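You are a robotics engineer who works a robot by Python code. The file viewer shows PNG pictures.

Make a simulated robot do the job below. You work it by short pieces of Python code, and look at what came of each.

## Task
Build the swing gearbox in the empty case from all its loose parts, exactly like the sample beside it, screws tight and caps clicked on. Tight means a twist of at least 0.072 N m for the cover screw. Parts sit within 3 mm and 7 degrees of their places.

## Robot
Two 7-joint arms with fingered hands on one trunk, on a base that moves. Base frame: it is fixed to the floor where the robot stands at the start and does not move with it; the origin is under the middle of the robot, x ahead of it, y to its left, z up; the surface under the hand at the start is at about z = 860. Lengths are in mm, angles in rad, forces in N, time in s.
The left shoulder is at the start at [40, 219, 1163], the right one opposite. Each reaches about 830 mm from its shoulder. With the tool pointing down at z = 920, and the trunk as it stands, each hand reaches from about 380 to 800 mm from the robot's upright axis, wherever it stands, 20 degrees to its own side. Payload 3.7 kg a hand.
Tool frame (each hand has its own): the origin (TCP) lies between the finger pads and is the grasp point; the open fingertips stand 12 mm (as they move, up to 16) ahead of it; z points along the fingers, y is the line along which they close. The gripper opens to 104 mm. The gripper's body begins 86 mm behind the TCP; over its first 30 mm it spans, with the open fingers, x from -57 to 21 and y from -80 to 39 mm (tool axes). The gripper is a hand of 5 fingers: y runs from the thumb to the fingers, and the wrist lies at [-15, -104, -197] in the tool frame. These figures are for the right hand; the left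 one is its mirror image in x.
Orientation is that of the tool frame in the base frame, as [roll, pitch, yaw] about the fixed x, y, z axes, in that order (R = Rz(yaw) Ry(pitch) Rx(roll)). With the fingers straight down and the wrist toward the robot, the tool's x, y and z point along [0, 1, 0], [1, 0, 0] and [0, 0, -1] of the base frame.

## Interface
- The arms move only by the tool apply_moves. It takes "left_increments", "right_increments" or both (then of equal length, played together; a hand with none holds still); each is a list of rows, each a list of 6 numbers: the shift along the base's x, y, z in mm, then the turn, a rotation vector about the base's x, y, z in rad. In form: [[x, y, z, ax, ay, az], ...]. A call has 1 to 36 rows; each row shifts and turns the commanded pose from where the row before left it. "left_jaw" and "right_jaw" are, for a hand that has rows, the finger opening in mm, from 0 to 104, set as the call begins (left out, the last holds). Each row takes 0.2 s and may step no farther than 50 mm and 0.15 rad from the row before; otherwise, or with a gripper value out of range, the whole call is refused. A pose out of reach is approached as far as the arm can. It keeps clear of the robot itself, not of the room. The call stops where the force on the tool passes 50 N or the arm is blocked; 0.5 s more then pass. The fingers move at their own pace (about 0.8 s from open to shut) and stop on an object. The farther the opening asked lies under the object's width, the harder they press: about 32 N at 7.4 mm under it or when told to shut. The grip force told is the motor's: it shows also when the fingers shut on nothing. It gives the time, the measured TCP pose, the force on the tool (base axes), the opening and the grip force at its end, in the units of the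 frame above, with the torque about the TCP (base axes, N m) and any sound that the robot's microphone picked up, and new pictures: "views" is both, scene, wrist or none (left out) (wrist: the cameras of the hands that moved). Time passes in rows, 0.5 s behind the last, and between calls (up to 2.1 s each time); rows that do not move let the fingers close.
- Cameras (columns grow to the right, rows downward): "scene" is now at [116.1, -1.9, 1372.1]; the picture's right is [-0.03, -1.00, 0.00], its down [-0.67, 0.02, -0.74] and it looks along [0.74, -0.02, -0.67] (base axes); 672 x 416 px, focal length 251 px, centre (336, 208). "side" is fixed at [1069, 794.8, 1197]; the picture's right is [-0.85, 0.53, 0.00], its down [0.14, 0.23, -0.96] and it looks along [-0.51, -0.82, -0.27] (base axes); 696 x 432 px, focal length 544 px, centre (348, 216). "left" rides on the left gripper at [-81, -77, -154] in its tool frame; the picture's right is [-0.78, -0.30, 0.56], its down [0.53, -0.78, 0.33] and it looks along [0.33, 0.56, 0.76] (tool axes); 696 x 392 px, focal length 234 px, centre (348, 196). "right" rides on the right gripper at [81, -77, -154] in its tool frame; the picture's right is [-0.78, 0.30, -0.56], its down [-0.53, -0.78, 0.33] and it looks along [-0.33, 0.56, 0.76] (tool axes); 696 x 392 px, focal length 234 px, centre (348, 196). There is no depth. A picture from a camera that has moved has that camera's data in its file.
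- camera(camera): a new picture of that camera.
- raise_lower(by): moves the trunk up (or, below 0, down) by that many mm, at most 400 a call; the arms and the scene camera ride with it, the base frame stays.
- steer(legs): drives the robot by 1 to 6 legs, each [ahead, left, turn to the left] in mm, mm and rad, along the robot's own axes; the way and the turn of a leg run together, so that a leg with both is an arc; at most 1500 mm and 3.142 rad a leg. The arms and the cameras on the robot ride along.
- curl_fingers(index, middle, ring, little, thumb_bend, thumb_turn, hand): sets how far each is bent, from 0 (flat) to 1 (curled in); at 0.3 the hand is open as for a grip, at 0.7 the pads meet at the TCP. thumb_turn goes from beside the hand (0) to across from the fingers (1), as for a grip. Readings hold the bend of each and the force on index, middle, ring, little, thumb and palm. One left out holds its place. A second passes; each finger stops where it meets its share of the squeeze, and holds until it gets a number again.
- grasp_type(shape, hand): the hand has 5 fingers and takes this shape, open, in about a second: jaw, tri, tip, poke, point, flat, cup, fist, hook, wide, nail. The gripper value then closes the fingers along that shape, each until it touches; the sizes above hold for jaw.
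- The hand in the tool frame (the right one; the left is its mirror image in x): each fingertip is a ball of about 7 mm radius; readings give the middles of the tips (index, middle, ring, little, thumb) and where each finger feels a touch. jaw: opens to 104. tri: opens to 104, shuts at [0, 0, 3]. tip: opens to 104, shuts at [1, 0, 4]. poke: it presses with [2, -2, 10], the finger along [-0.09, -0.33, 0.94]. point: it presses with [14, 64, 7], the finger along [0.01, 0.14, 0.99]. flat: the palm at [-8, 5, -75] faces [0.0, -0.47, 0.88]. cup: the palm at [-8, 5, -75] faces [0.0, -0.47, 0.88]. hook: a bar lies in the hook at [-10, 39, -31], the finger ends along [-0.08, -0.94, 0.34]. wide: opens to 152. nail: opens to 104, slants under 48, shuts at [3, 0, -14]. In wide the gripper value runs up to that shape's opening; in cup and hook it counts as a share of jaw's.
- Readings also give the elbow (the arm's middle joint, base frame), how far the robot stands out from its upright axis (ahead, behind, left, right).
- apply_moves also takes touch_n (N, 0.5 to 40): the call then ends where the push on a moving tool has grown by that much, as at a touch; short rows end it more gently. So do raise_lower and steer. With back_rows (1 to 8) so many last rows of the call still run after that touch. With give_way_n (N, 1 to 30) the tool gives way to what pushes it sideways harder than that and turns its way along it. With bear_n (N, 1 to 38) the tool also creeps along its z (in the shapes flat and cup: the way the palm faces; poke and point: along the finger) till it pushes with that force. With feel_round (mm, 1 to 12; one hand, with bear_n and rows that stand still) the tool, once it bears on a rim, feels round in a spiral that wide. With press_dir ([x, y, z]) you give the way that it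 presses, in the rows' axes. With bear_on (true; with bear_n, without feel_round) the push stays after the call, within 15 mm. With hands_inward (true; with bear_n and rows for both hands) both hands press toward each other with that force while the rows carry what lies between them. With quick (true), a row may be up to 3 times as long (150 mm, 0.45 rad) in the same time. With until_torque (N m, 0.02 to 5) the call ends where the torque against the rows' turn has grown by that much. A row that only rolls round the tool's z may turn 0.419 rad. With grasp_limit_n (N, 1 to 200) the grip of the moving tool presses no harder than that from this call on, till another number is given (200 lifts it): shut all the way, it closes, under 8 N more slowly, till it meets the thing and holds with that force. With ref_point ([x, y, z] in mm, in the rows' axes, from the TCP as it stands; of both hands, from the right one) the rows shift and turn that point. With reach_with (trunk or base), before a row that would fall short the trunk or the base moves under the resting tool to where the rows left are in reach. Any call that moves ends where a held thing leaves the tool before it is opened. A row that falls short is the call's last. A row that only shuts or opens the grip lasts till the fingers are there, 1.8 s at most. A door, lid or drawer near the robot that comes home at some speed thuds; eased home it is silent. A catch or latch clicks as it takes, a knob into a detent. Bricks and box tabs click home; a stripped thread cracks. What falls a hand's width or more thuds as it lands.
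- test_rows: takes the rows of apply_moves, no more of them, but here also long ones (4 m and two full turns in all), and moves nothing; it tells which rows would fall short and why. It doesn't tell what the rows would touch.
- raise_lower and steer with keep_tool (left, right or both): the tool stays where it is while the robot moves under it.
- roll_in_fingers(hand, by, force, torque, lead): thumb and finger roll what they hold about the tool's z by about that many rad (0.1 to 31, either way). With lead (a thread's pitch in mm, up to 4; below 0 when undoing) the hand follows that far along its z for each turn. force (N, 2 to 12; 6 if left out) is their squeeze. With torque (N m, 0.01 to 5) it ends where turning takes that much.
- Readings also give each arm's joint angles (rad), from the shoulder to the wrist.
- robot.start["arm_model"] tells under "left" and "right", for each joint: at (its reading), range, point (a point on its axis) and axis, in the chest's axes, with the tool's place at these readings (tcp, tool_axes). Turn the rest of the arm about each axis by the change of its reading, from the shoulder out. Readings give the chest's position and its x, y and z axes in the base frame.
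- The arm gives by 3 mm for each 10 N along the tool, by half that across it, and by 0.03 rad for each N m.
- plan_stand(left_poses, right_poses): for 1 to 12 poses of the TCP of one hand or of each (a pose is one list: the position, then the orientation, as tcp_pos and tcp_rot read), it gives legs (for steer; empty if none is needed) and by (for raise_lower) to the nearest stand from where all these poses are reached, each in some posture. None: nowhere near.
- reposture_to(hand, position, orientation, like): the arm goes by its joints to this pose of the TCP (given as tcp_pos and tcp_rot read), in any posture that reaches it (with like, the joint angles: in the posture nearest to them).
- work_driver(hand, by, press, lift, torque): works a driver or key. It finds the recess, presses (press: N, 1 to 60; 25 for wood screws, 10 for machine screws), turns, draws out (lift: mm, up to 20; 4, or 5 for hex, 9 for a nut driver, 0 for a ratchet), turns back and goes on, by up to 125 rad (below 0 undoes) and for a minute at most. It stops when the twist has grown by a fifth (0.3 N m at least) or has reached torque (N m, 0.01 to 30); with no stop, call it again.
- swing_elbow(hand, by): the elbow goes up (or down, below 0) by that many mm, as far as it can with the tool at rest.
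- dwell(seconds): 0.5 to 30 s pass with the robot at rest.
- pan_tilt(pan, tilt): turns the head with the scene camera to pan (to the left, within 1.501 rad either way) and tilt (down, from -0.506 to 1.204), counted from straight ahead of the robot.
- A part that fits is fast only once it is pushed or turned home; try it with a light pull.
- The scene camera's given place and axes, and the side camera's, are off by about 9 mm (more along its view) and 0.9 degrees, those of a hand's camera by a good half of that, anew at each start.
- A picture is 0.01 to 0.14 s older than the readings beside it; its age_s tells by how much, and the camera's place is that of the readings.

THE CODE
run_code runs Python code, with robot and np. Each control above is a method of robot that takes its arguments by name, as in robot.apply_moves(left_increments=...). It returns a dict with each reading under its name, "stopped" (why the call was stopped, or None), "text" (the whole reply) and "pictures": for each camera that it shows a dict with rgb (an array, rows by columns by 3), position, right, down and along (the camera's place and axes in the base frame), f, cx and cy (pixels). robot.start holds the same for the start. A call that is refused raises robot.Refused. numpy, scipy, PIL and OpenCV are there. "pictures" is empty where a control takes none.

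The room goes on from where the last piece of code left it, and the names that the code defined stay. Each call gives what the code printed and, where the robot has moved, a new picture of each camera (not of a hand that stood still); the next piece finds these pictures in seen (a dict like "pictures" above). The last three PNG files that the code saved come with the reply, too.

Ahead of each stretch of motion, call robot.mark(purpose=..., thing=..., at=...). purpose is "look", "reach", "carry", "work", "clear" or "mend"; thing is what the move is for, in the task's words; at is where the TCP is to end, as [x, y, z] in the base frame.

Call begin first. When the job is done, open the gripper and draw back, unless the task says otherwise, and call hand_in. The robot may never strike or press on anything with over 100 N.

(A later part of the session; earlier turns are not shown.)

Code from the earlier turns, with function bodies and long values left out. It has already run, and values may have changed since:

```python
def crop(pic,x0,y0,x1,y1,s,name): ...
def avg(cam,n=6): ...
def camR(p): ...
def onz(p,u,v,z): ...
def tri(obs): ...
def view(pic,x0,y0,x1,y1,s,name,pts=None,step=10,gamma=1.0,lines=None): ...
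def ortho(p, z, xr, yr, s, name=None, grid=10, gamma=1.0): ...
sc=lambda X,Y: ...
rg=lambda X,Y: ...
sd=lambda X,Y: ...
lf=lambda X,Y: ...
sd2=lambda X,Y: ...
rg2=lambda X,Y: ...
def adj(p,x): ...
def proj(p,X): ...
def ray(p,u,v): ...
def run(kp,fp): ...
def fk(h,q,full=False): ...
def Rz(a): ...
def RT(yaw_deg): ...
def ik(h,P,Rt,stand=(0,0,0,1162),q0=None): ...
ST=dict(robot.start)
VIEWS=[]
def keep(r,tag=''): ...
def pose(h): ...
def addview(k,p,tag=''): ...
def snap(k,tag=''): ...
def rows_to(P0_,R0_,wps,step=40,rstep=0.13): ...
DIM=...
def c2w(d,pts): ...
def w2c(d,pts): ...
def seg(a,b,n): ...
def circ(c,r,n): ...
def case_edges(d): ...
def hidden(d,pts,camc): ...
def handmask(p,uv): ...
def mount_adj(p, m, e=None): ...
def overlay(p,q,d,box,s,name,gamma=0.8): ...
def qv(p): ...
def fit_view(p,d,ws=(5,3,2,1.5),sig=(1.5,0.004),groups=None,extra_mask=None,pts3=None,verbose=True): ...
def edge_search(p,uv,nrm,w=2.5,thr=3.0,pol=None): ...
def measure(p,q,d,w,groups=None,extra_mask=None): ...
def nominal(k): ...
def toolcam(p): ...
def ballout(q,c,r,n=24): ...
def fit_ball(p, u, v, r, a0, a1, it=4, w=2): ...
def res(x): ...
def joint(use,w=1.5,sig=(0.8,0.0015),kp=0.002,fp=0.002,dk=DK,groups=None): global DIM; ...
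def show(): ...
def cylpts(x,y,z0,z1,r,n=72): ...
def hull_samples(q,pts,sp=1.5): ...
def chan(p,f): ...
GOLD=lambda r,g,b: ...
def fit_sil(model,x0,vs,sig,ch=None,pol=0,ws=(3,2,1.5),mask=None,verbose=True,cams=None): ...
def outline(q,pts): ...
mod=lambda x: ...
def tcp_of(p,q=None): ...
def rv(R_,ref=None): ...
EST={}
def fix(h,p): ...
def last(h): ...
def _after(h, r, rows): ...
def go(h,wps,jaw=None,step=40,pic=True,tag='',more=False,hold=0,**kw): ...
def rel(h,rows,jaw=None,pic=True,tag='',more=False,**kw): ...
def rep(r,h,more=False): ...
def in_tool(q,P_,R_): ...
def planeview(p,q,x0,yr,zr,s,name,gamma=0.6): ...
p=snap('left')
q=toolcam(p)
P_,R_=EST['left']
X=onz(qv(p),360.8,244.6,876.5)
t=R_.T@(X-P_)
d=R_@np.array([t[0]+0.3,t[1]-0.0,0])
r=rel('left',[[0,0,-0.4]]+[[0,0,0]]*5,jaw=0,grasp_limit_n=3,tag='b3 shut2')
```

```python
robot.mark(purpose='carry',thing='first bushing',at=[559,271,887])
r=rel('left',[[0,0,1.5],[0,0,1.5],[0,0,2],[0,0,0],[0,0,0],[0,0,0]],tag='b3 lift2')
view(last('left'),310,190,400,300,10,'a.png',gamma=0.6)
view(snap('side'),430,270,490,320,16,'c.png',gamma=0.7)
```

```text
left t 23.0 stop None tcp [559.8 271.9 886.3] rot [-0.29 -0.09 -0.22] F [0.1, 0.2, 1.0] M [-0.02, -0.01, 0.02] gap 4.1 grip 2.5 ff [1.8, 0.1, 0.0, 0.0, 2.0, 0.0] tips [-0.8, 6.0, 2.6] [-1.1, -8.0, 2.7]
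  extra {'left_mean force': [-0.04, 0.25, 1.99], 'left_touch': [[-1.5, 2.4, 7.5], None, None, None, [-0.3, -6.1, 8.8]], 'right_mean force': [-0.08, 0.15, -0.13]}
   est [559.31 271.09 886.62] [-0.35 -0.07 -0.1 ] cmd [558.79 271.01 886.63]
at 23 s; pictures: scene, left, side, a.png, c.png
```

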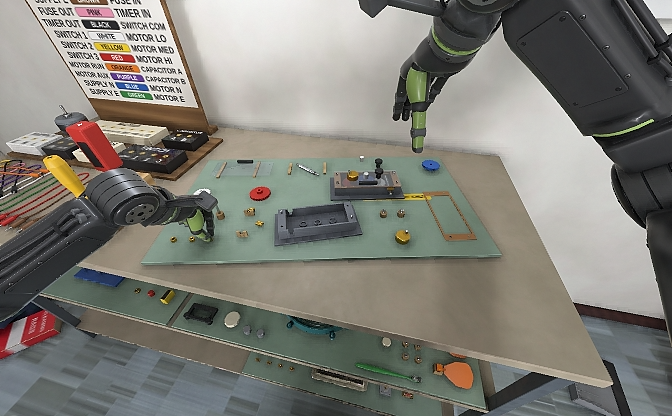

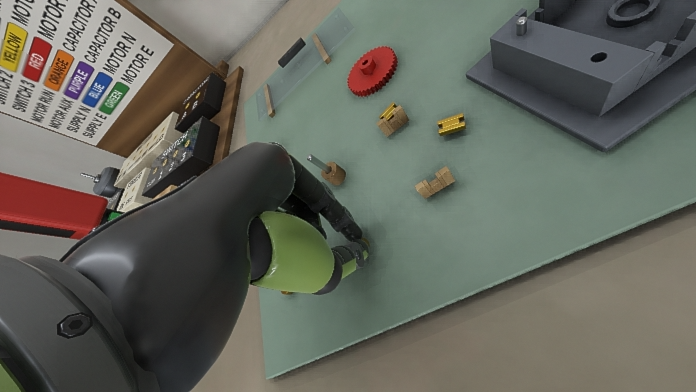

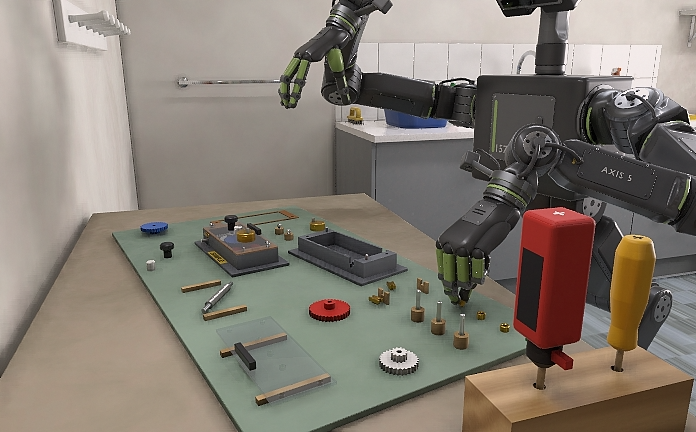

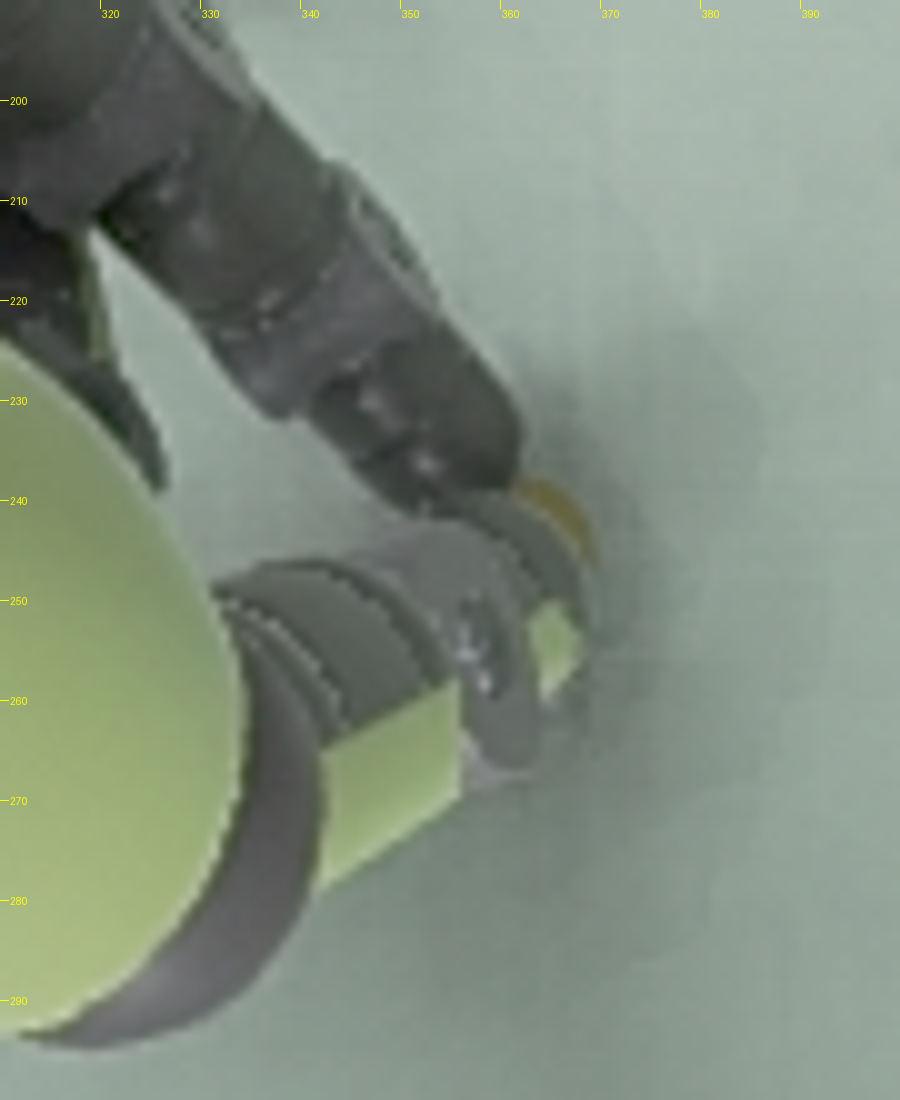

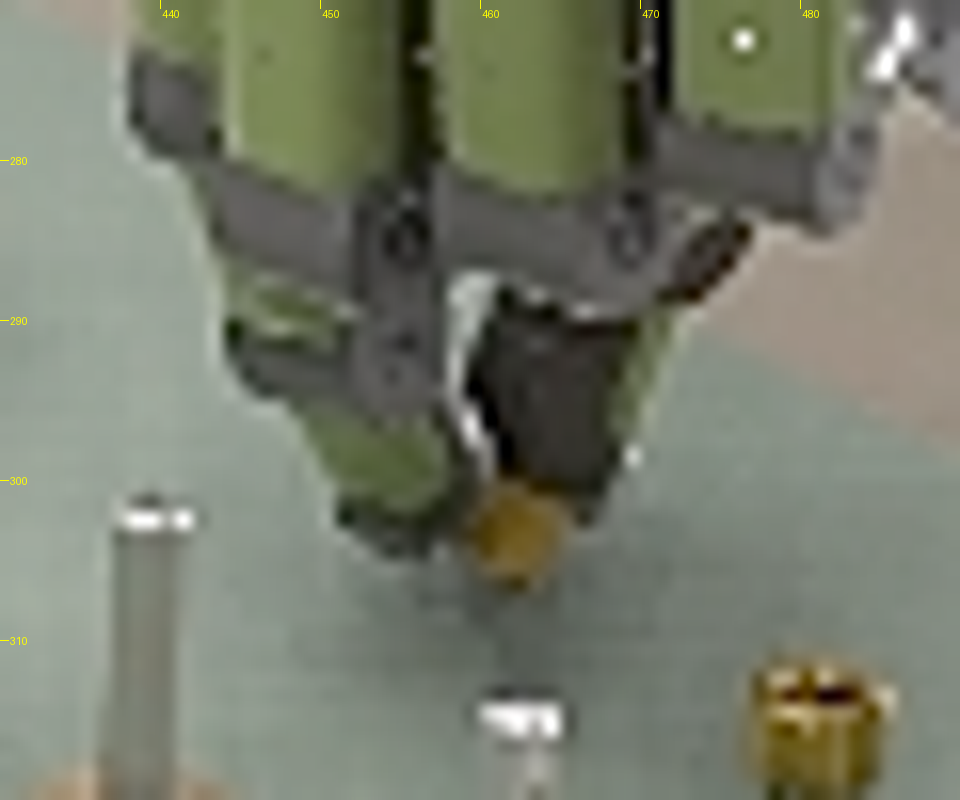

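```python
robot.mark(purpose='mend',thing='first bushing',at=[559,271,897])
r=rel('left',[[0,0,0.5],[0,0,1.5],[0,0,3],[0,0,5]],jaw=24,grasp_limit_n=20,tag='b3 let go')
view(last('left'),310,190,400,300,10,'a.png',gamma=0.6)
view(snap('side'),430,270,490,320,16,'c.png',gamma=0.7)
```

```text
left t 24.8 stop None tcp [559.4 272.  895.9] rot [-0.34 -0.09 -0.16] F [0.2, -0.2, 1.0] M [-0.04, 0.02, -0.01] gap 21.4 grip 0.0 ff [0.0, 0.0, 0.1, 0.2, 0.0, 0.1] tips [-0.5, 19.7, 3.6] [0.7, -19.5, 3.3]
   est [559.03 271.17 896.17] [-0.35 -0.07 -0.1 ] cmd [559.31 271.09 896.62]
at 25 s; pictures: scene, left, side, a.png, c.png
```

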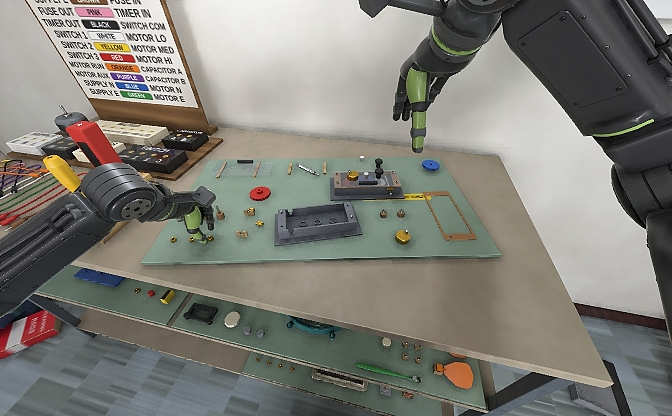

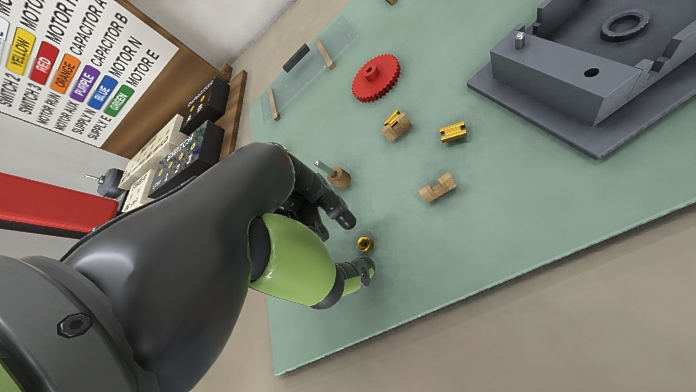

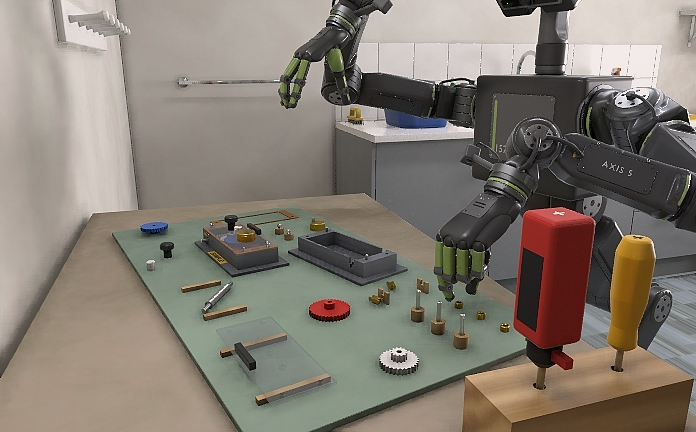

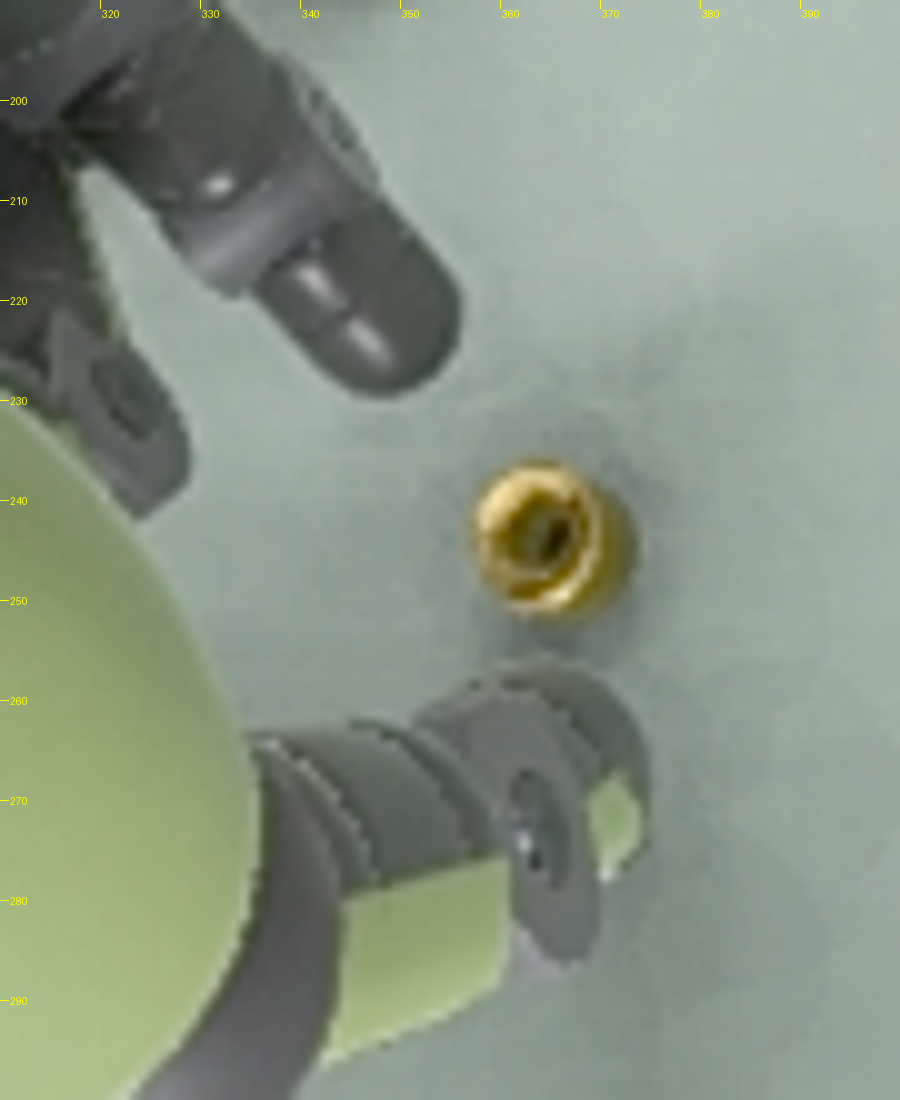

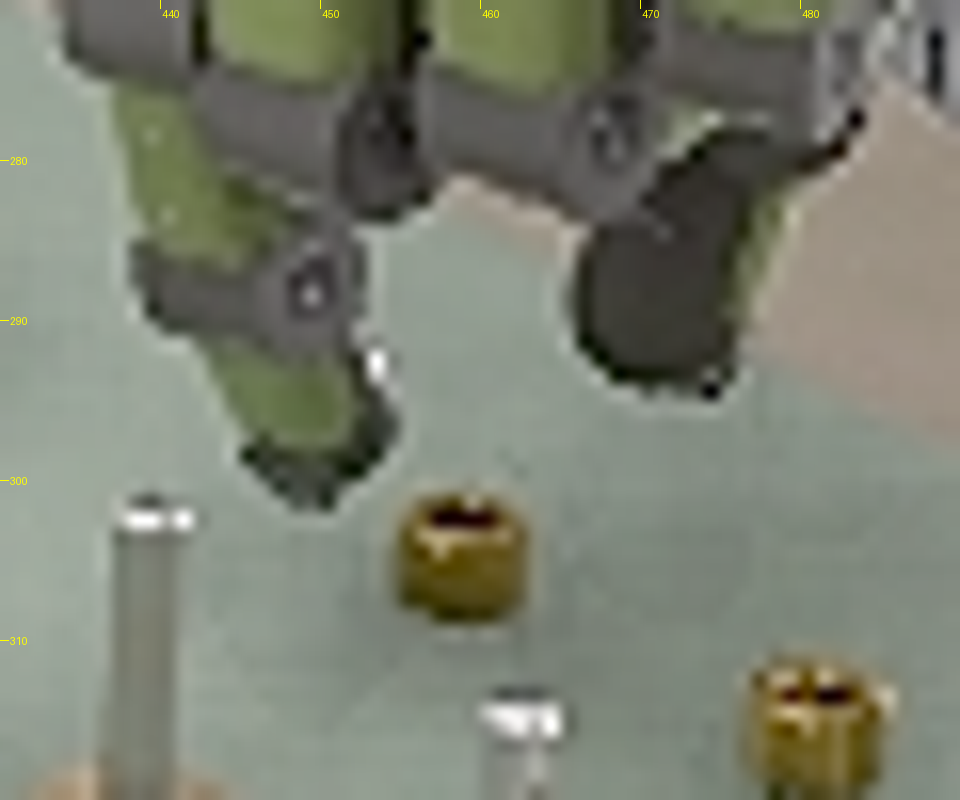

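```python
p=last('left'); fit_view(p,DIM,sig=(0.8,0.0015)); fix('left',p)
B3=onz(qv(p),363.9,243.6,876.3); print(B3)
# red hub from the pictures so far
print([(v['id'],v['tag']) for v in VIEWS if v['cam']=='left'])
X,e=tri([(qv(VIEWS[9]),370.2,77.6),(qv(VIEWS[7]),393.4,109.9),(qv(VIEWS[2]),407.8,124.6),(qv(VIEWS[3]),156.9,84.9),(qv(VIEWS[1]),329.4,301.6)]);print('hub',X,e)
robot.mark(purpose='reach',thing='first bushing',at=[560,272,866])
r=keep(robot.grasp_type(shape='nail',hand='left'))
r=go('left',[([B3[0]+0.5,B3[1]+2.5,881],RT(0),2)],jaw=24,tag='nail hover2',hold=2,more=True)
p=last('left');q=toolcam(p)
view(p,300,180,400,300,9,'a.png',gamma=0.6,lines=[ballout(q,p['tips'][j],7) for j in(0,4)])
view(snap('side'),420,250,510,325,12,'c.png',gamma=0.7)
```

```text
view 24 left n 106 med 0.17 e [-0.71  0.47  0.2 ] [ 1.46 -0.42  0.02]
fix left [557.63 271.13 896.18] [-0.29 -0.08 -0.03]
[560.3  271.63 876.3 ]
[(2, 'start'), (5, 'A'), (7, 'b3 high'), (8, 'b3 low'), (9, 'b3 low rest'), (10, 'b3 down'), (11, 'b3 shut'), (12, 'b3 up'), (14, 'nail hover'), (17, 'tip hover'), (18, ''), (19, 'b3 down2'), (20, 'b3 shut2'), (22, 'b3 lift2'), (24, 'b3 let go')]
hub [725.43 190.03 883.67] [[-0.0, -0.3], [-0.2, -0.1], [-0.1, -0.1], [0.3, 0.3], [0.5, 0.2]]
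left t 27.9 stop None tcp [562.6 275.5 880.2] rot [ 0.11  0.03 -0.1 ] F [0.4, 1.0, -0.4] M [0.02, -0.01, -0.02] gap 23.0 grip 0.0 ff [0.0, 0.0, 0.1, 0.0, 0.0, 0.0] tips [-2.4, 18.6, -14.5] [-2.7, -18.9, -15.7]
  tips [[-2.4, 18.6, -14.5], [8.2, -4.0, -47.5], [24.8, -7.1, -55.1], [35.2, -8.5, -62.1], [-2.7, -18.9, -15.7]] q [0.913, 1.002, -0.813, 1.969, 0.864, -1.395, 0.77]
  extra {'left_mean force': [0.03, -0.08, -0.27], 'right_mean force': [0.37, 0.13, -0.55]}
   est [561.98 274.67 880.6 ] [ 0.05  0.02 -0.05] cmd [560.8  274.13 881.  ]
at 28 s; pictures: scene, left, side, a.png, c.png
```

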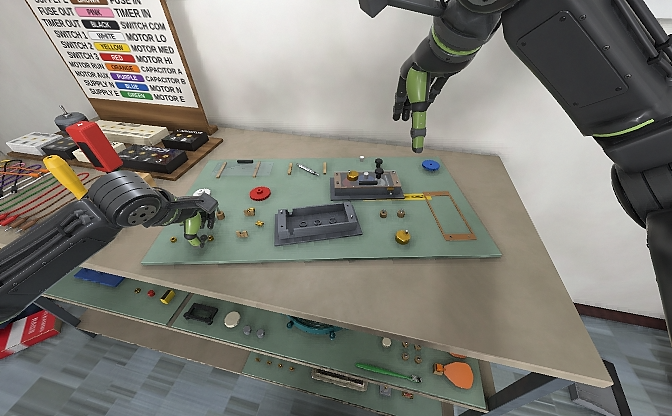

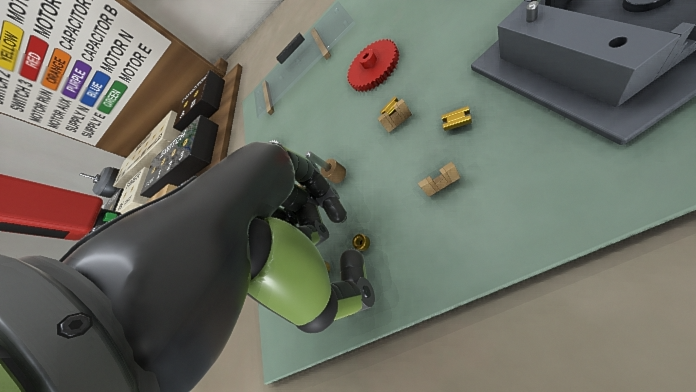

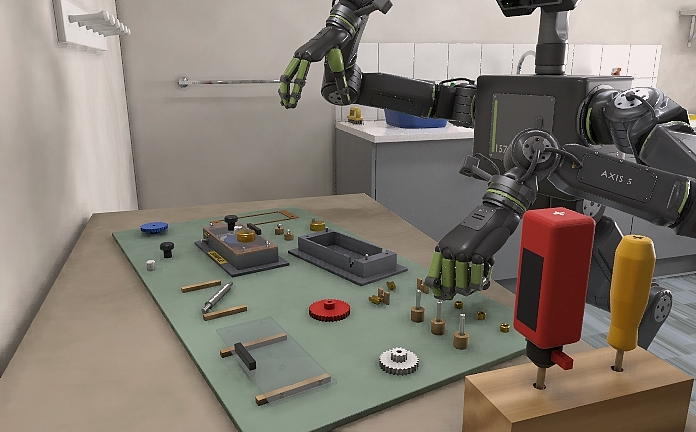

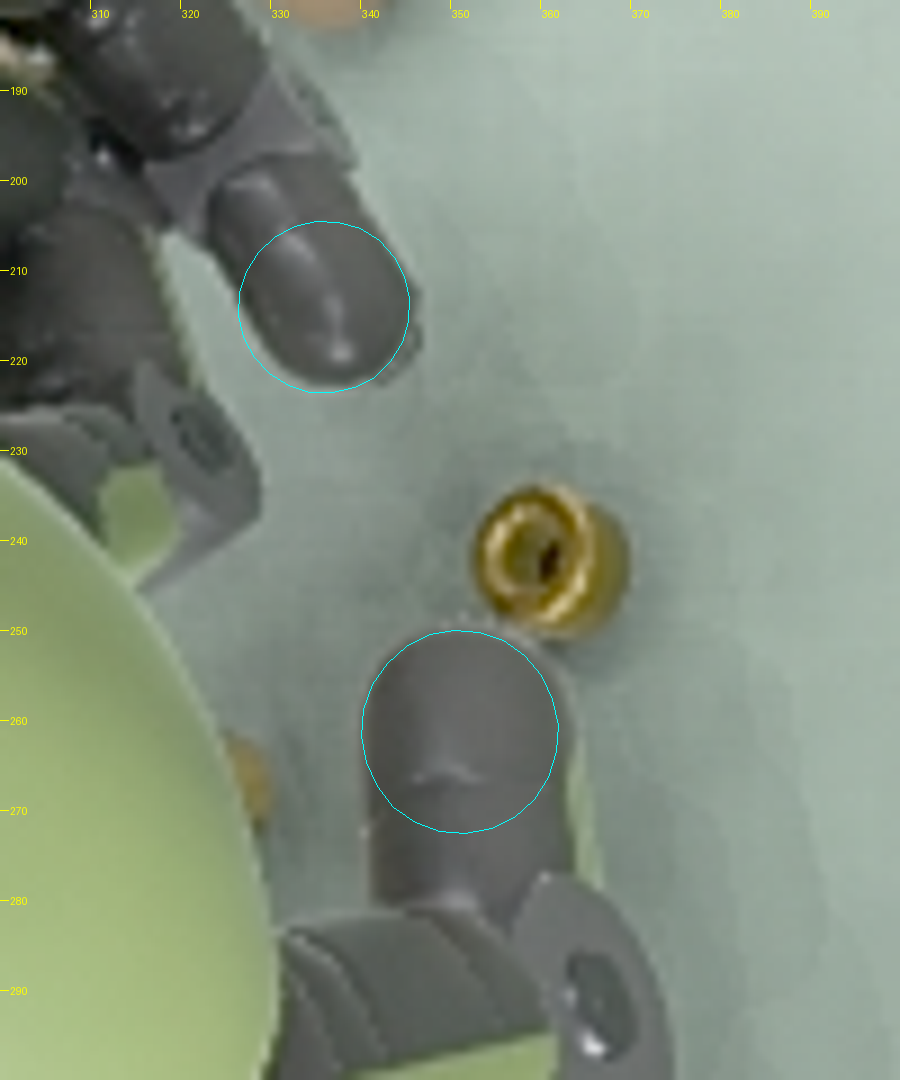

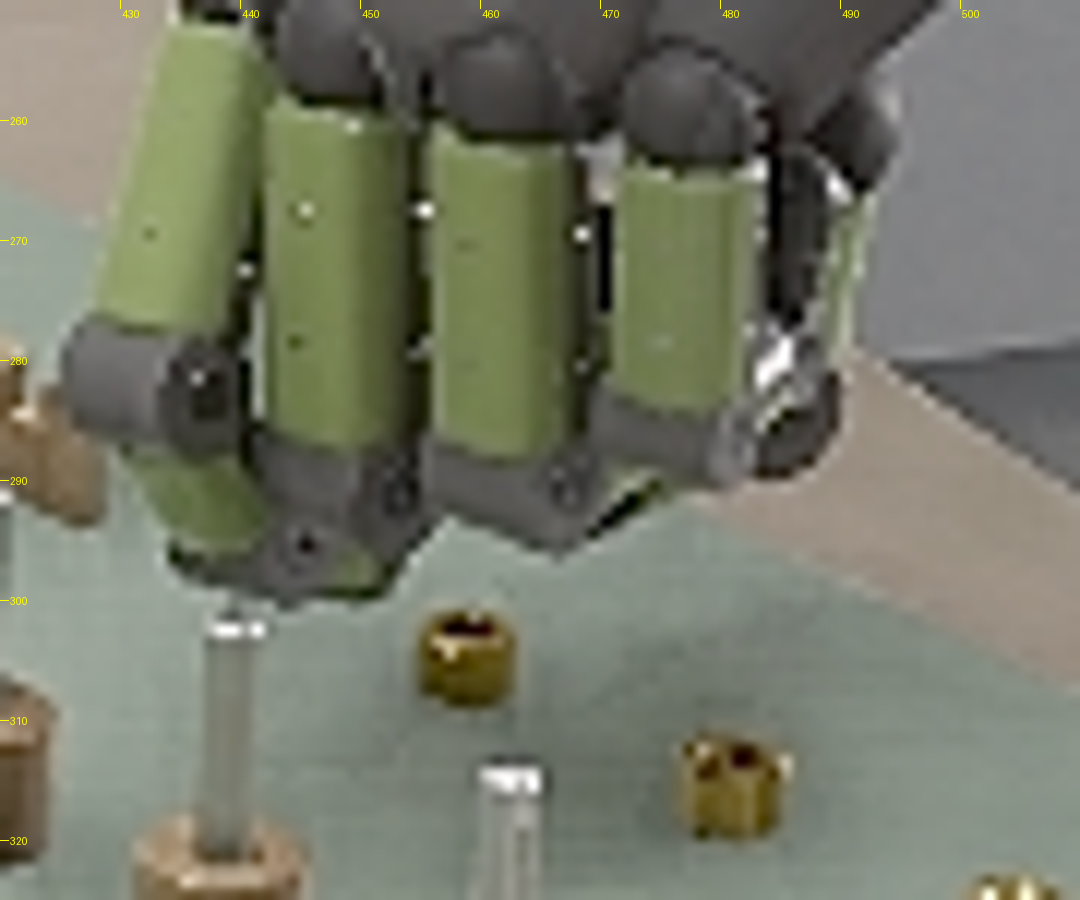

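```python
p=last('left'); fit_view(p,DIM,sig=(0.8,0.0015)); fix('left',p); P_,R_=EST['left']
X=onz(qv(p),359.2,241.7,876.3); t=R_.T@(X-P_); print(X,t)
d=R_@np.array([t[0]+2.5,t[1],0]); print(d)
r=rel('left',[[d[0],d[1],-7],[0,0,-6]]+[[0,0,-2]]*5,touch_n=3,tag='nail down')
view(last('left'),300,180,400,300,9,'a.png',gamma=0.6)
r=rel('left',[[0,0,0]]*6,jaw=0,grasp_limit_n=5,bear_n=3,tag='nail shut')
view(last('left'),300,180,400,300,9,'b.png',gamma=0.6)
robot.mark(purpose='carry',thing='first bushing',at=[560,274,872])
r=rel('left',[[0,0,3],[0,0,5]],tag='nail lift')
view(last('left'),300,180,400,300,9,'c.png',gamma=0.6)
```

```text
view 26 left n 84 med 0.23 e [-1.29  0.59 -0.57] [0.56 0.19 0.19]
fix left [561.62 275.25 879.92] [ 0.09  0.03 -0.07]
[560.31 271.53 876.3 ] [-3.73 -1.3   3.61]
[-1.3  -1.22 -0.  ]
left t 29.9 stop stopped in row 7 (left hand): the force on the tool changed by as much as was asked; the commanded pose now lies on the row's line, as far along as the tool got tcp [561.9 273.2 861.1] rot [ 0.11  0.03 -0.1 ] F [-0.6, -0.2, 1.6] M [0.0, 0.0, 0.02] gap 23.9 grip 0.1 ff [0.7, 0.0, 0.0, 0.0, 0.1, 0.0] tips [-2.4, 18.6, -14.5] [-1.9, -19.8, -15.5]
  extra {'left_touch': [[-6.4, 15.2, -6.8], None, None, None, None], 'stopped in row 7 (left hand)': "the force on the tool changed by as much as was asked; the commanded pose now lies on the row's line, as far along as the tool got"}
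   est [561.87 272.45 862.08] [ 0.06 -0.   -0.1 ] cmd [560.31 274.02 856.92]
left t 32.1 stop None tcp [562.4 273.5 860.8] rot [ 0.11 -0.09 -0.1 ] F [0.0, 0.7, 2.5] M [-0.03, -0.05, 0.06] gap 7.8 grip 5.2 ff [7.3, 0.1, 0.0, 0.0, 4.0, 0.1] tips [-3.6, 9.3, -13.7] [-2.9, -12.6, -14.6]
  extra {'left_mean force': [0.57, 0.19, 2.68], 'left_touch': [[-4.4, 8.2, -11.3], None, None, None, [-2.5, -7.1, -15.1]], 'right_mean force': [-0.18, -0.14, 0.08]}
   est [562.17 272.61 861.92] [ 0.06 -0.08 -0.08] cmd [561.87 272.45 862.08]
left t 33.0 stop None tcp [561.  273.9 869. ] rot [ 0.11  0.03 -0.1 ] F [0.2, 0.3, -0.2] M [-0.01, 0.04, 0.0] gap 7.1 grip 5.3 ff [4.0, 0.0, 0.0, 0.0, 3.9, 0.1] tips [-3.4, 8.7, -14.8] [-2.9, -12.6, -14.6]
  extra {'left_touch': [[-2.7, 3.9, -13.1], None, None, None, [-4.0, -7.4, -14.7]]}
   est [561.25 273.2  870.11] [ 0.1  -0.02 -0.09] cmd [562.17 272.61 869.92]
at 33 s; pictures: scene, left, side, a.png, b.png, c.png
```

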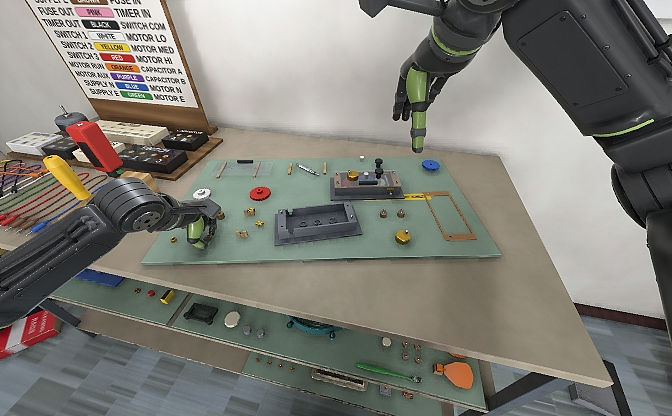

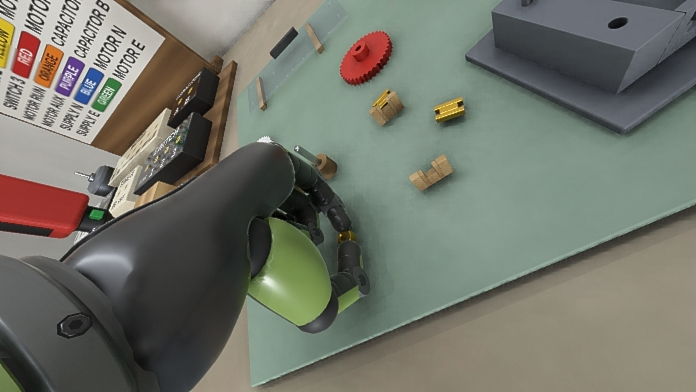

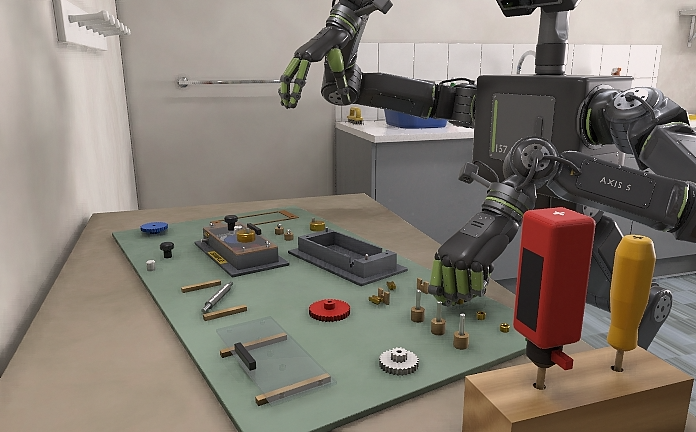

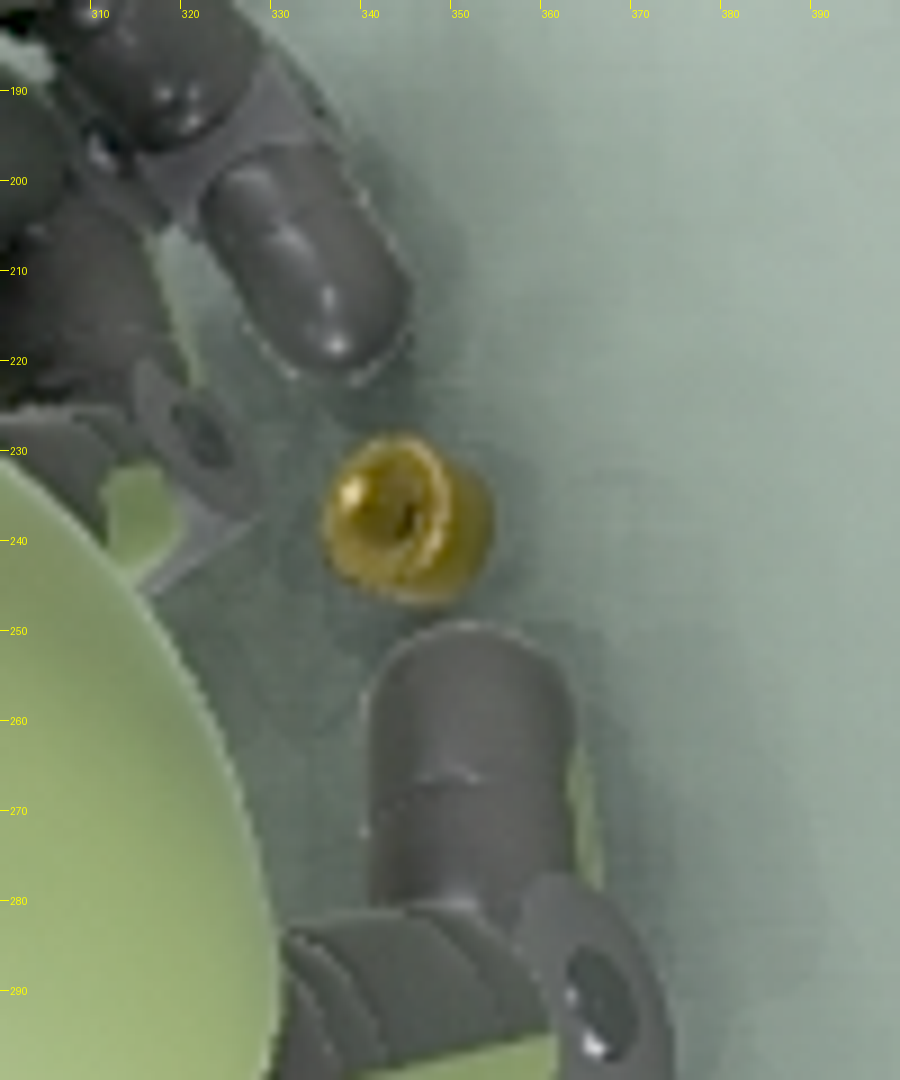

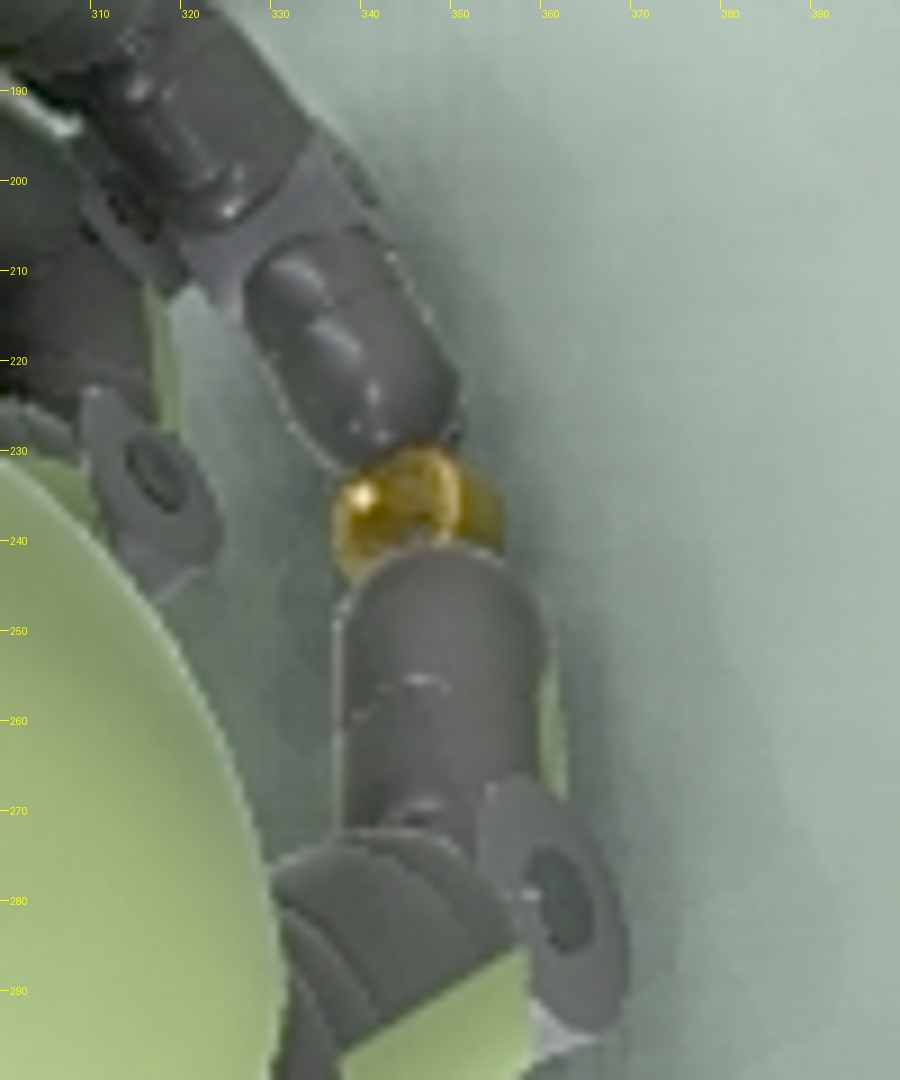

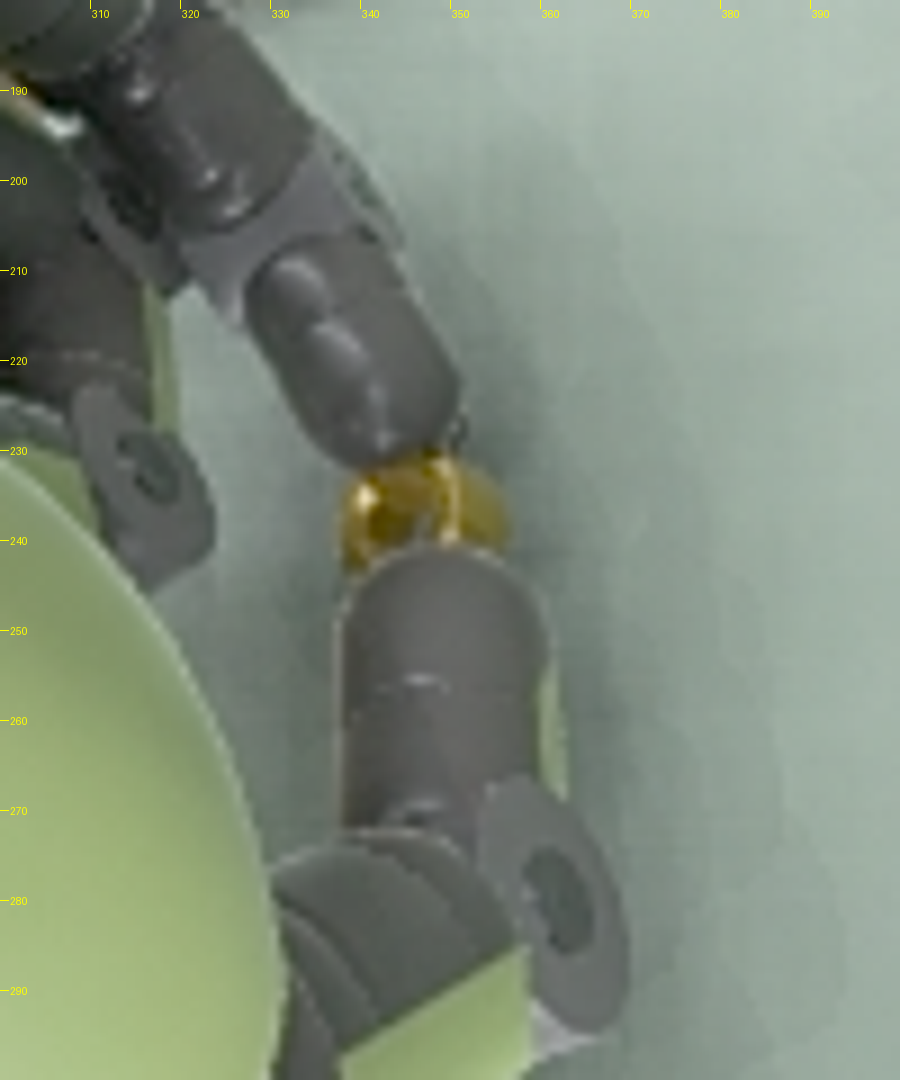

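```python
def ontool(p,u,v,z):
    q=toolcam(p); d=ray(q,u,v); return q['position']+d*(z-q['position'][2])/d[2]
p=last('left'); h=ontool(p,344.6,238.4,-14.8); print(h)
HUB=np.array([725.4,190.0,883.7])
robot.mark(purpose='carry',thing='first bushing',at=[727,193,877])
tg=HUB-RT(0)@np.array([h[0],h[1],-6.8])
r=go('left',[([565,271,900],RT(0),16),([590,255,922],None,35),([700,202,922],None,45),(tg+[-6,2,28],None,28),(tg+[0,0,14],None,16)],tag='over hub',hold=1)
p=last('left'); view(p,300,180,400,300,9,'a.png',gamma=0.6)
view(snap('side'),290,240,380,325,12,'c.png',gamma=0.7)
```

```text
[ -2.95  -2.15 -14.8 ]
left t 35.5 stop None tcp [728.9 193.4 888.3] rot [0.06 0.09 0.41] F [0.4, -0.5, 0.7] M [-0.02, 0.02, -0.01] gap 7.1 grip 4.7 ff [3.7, 0.1, 0.1, 0.0, 3.8, 0.0] tips [-4.0, 9.8, -14.1] [-2.9, -12.6, -14.6]
  extra {'left_touch': [[-2.7, 3.6, -13.5], None, None, None, [-2.8, -6.8, -14.9]]}
   est [728.3  192.89 889.92] [0.04 0.07 0.25] cmd [727.55 192.95 890.9 ]
at 35 s; pictures: scene, left, side, a.png, c.png
```

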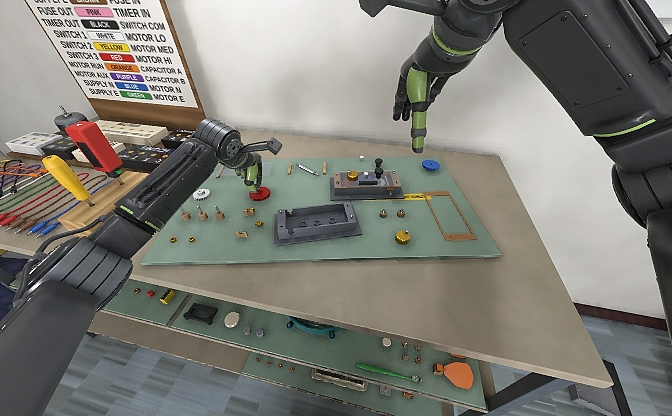

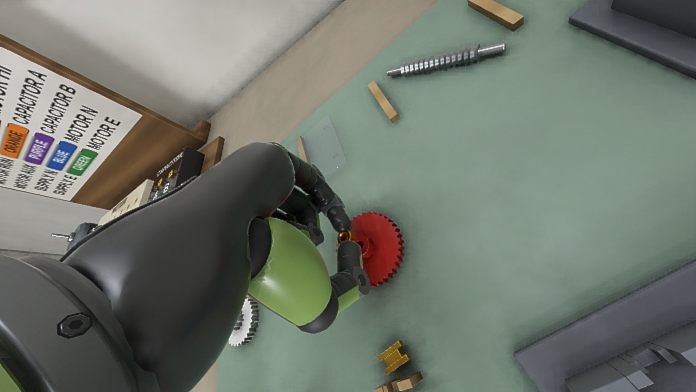

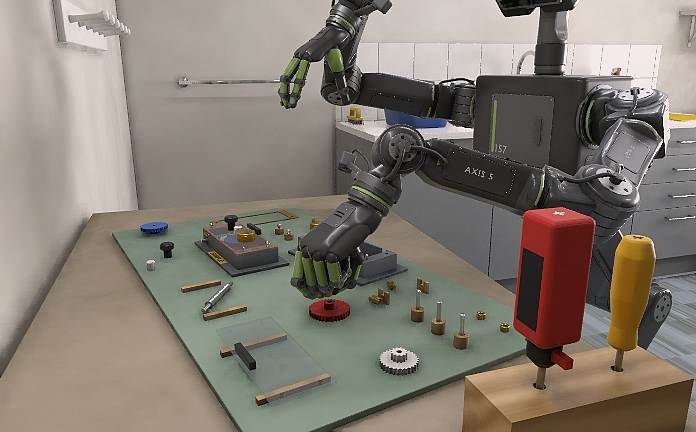

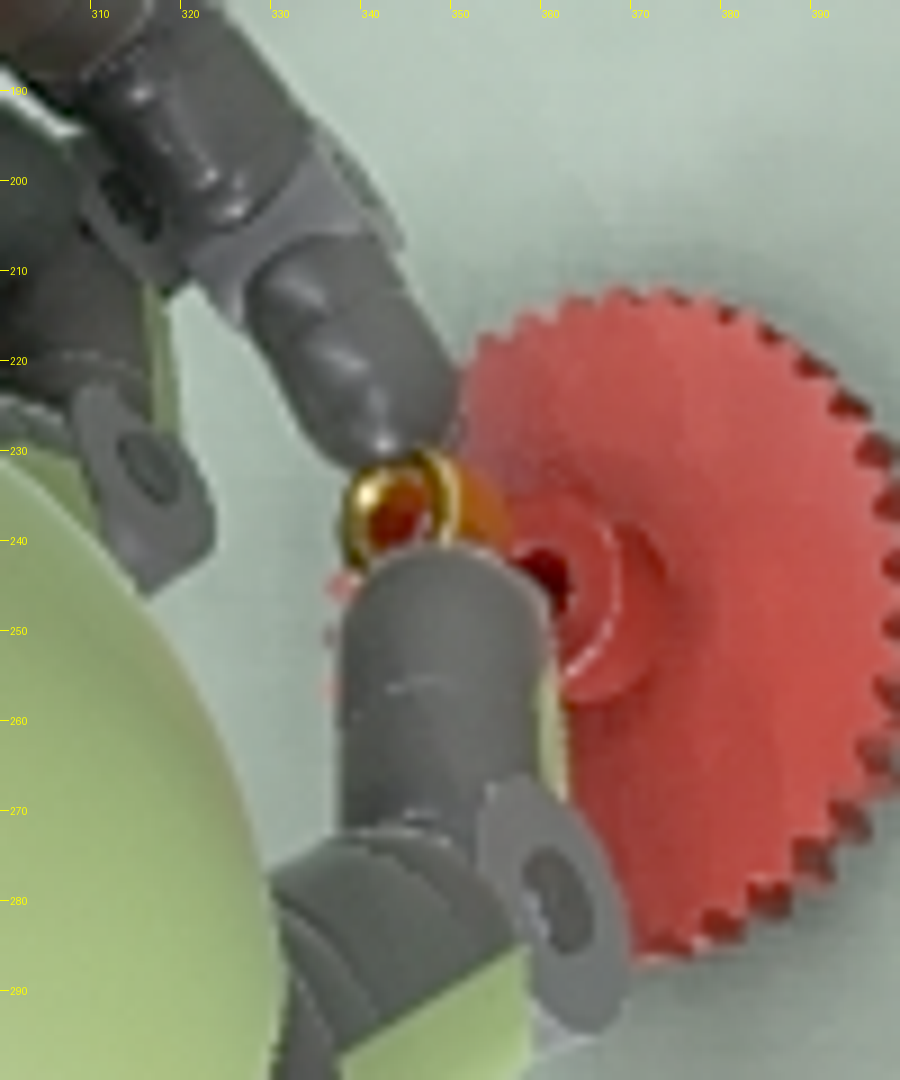

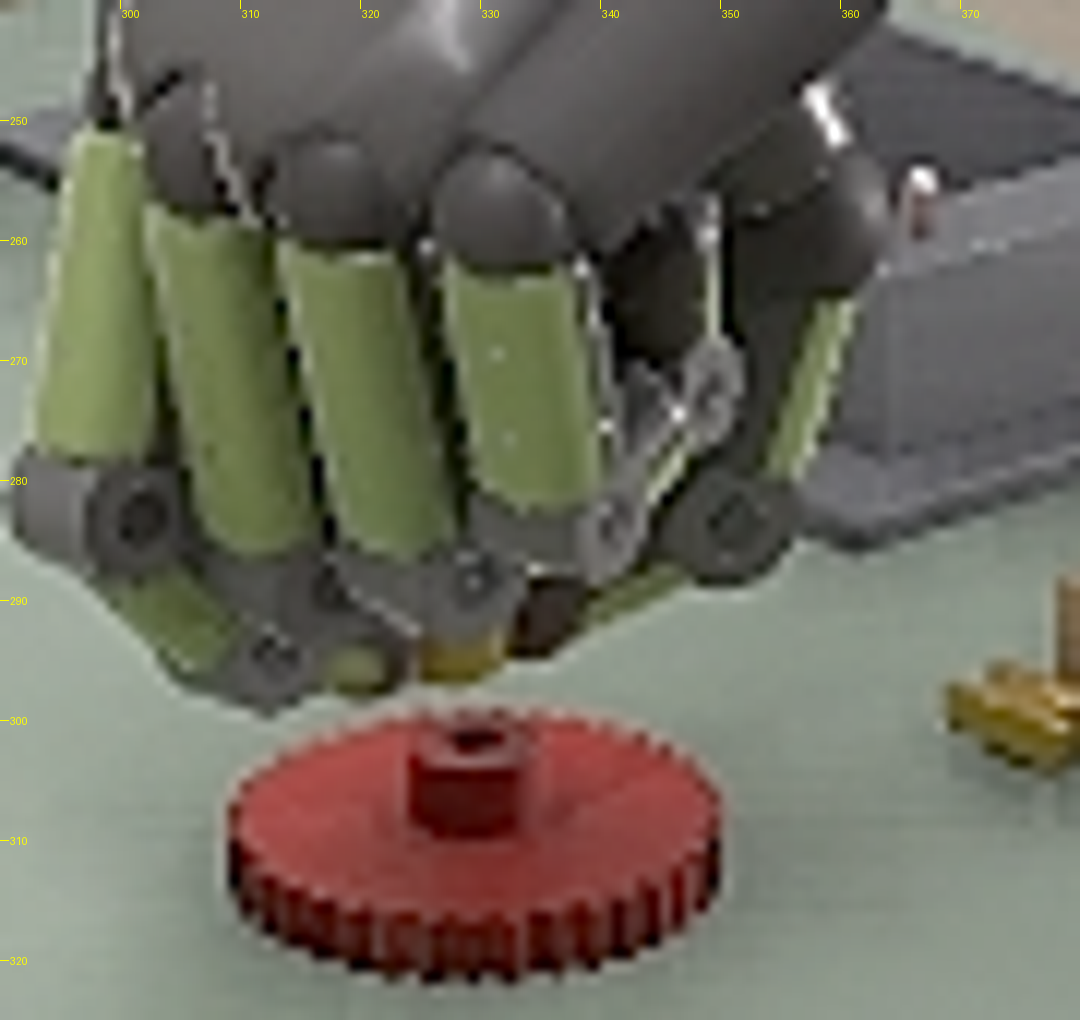

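```python
fit_view(p,DIM,sig=(0.8,0.0015)); fix('left',p); P_,R_=EST['left']
X=onz(qv(p),359.9,245.3,883.7); hb=P_+R_@np.array([h[0],h[1],-6.8]); d=X-hb; print(X,hb,d)
r=rel('left',[[d[0],d[1],d[2]+5]]+[[0,0,-1.5]]*5,touch_n=1.5,tag='on hub')
view(last('left'),300,180,400,300,9,'a.png',gamma=0.6)
view(snap('side'),290,250,380,330,12,'c.png',gamma=0.7)
```

```text
view 31 left n 17 med 0.08 e [-0.5   0.08  0.35] [ 0.21  0.3  -0.14]
fix left [728.15 192.41 890.57] [0.1  0.17 0.41]
[725.53 190.71 883.7 ] [726.04 189.43 897.37] [ -0.51   1.28 -13.67]
left t 37.1 stop stopped in row 5 (left hand): the force on the tool changed by as much as was asked; the commanded pose now lies on the row's line, as far along as the tool got tcp [727.  194.2 879. ] rot [ 0.   -0.03  0.41] F [-0.5, 0.4, 0.8] M [0.0, -0.01, -0.01] gap 7.4 grip 4.7 ff [5.0, 0.0, 0.0, 0.1, 5.2, 0.0] tips [-4.0, 9.8, -14.1] [-2.9, -12.6, -14.6]
  extra {'left_touch': [[-1.9, 3.7, -11.8], None, None, None, [-2.7, -6.6, -15.0]], 'stopped in row 5 (left hand)': "the force on the tool changed by as much as was asked; the commanded pose now lies on the row's line, as far along as the tool got"}
   est [726.85 193.93 879.6 ] [0.02 0.04 0.45] cmd [727.64 193.68 874.4 ]
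at 37 s; pictures: scene, left, side, a.png, c.png
```

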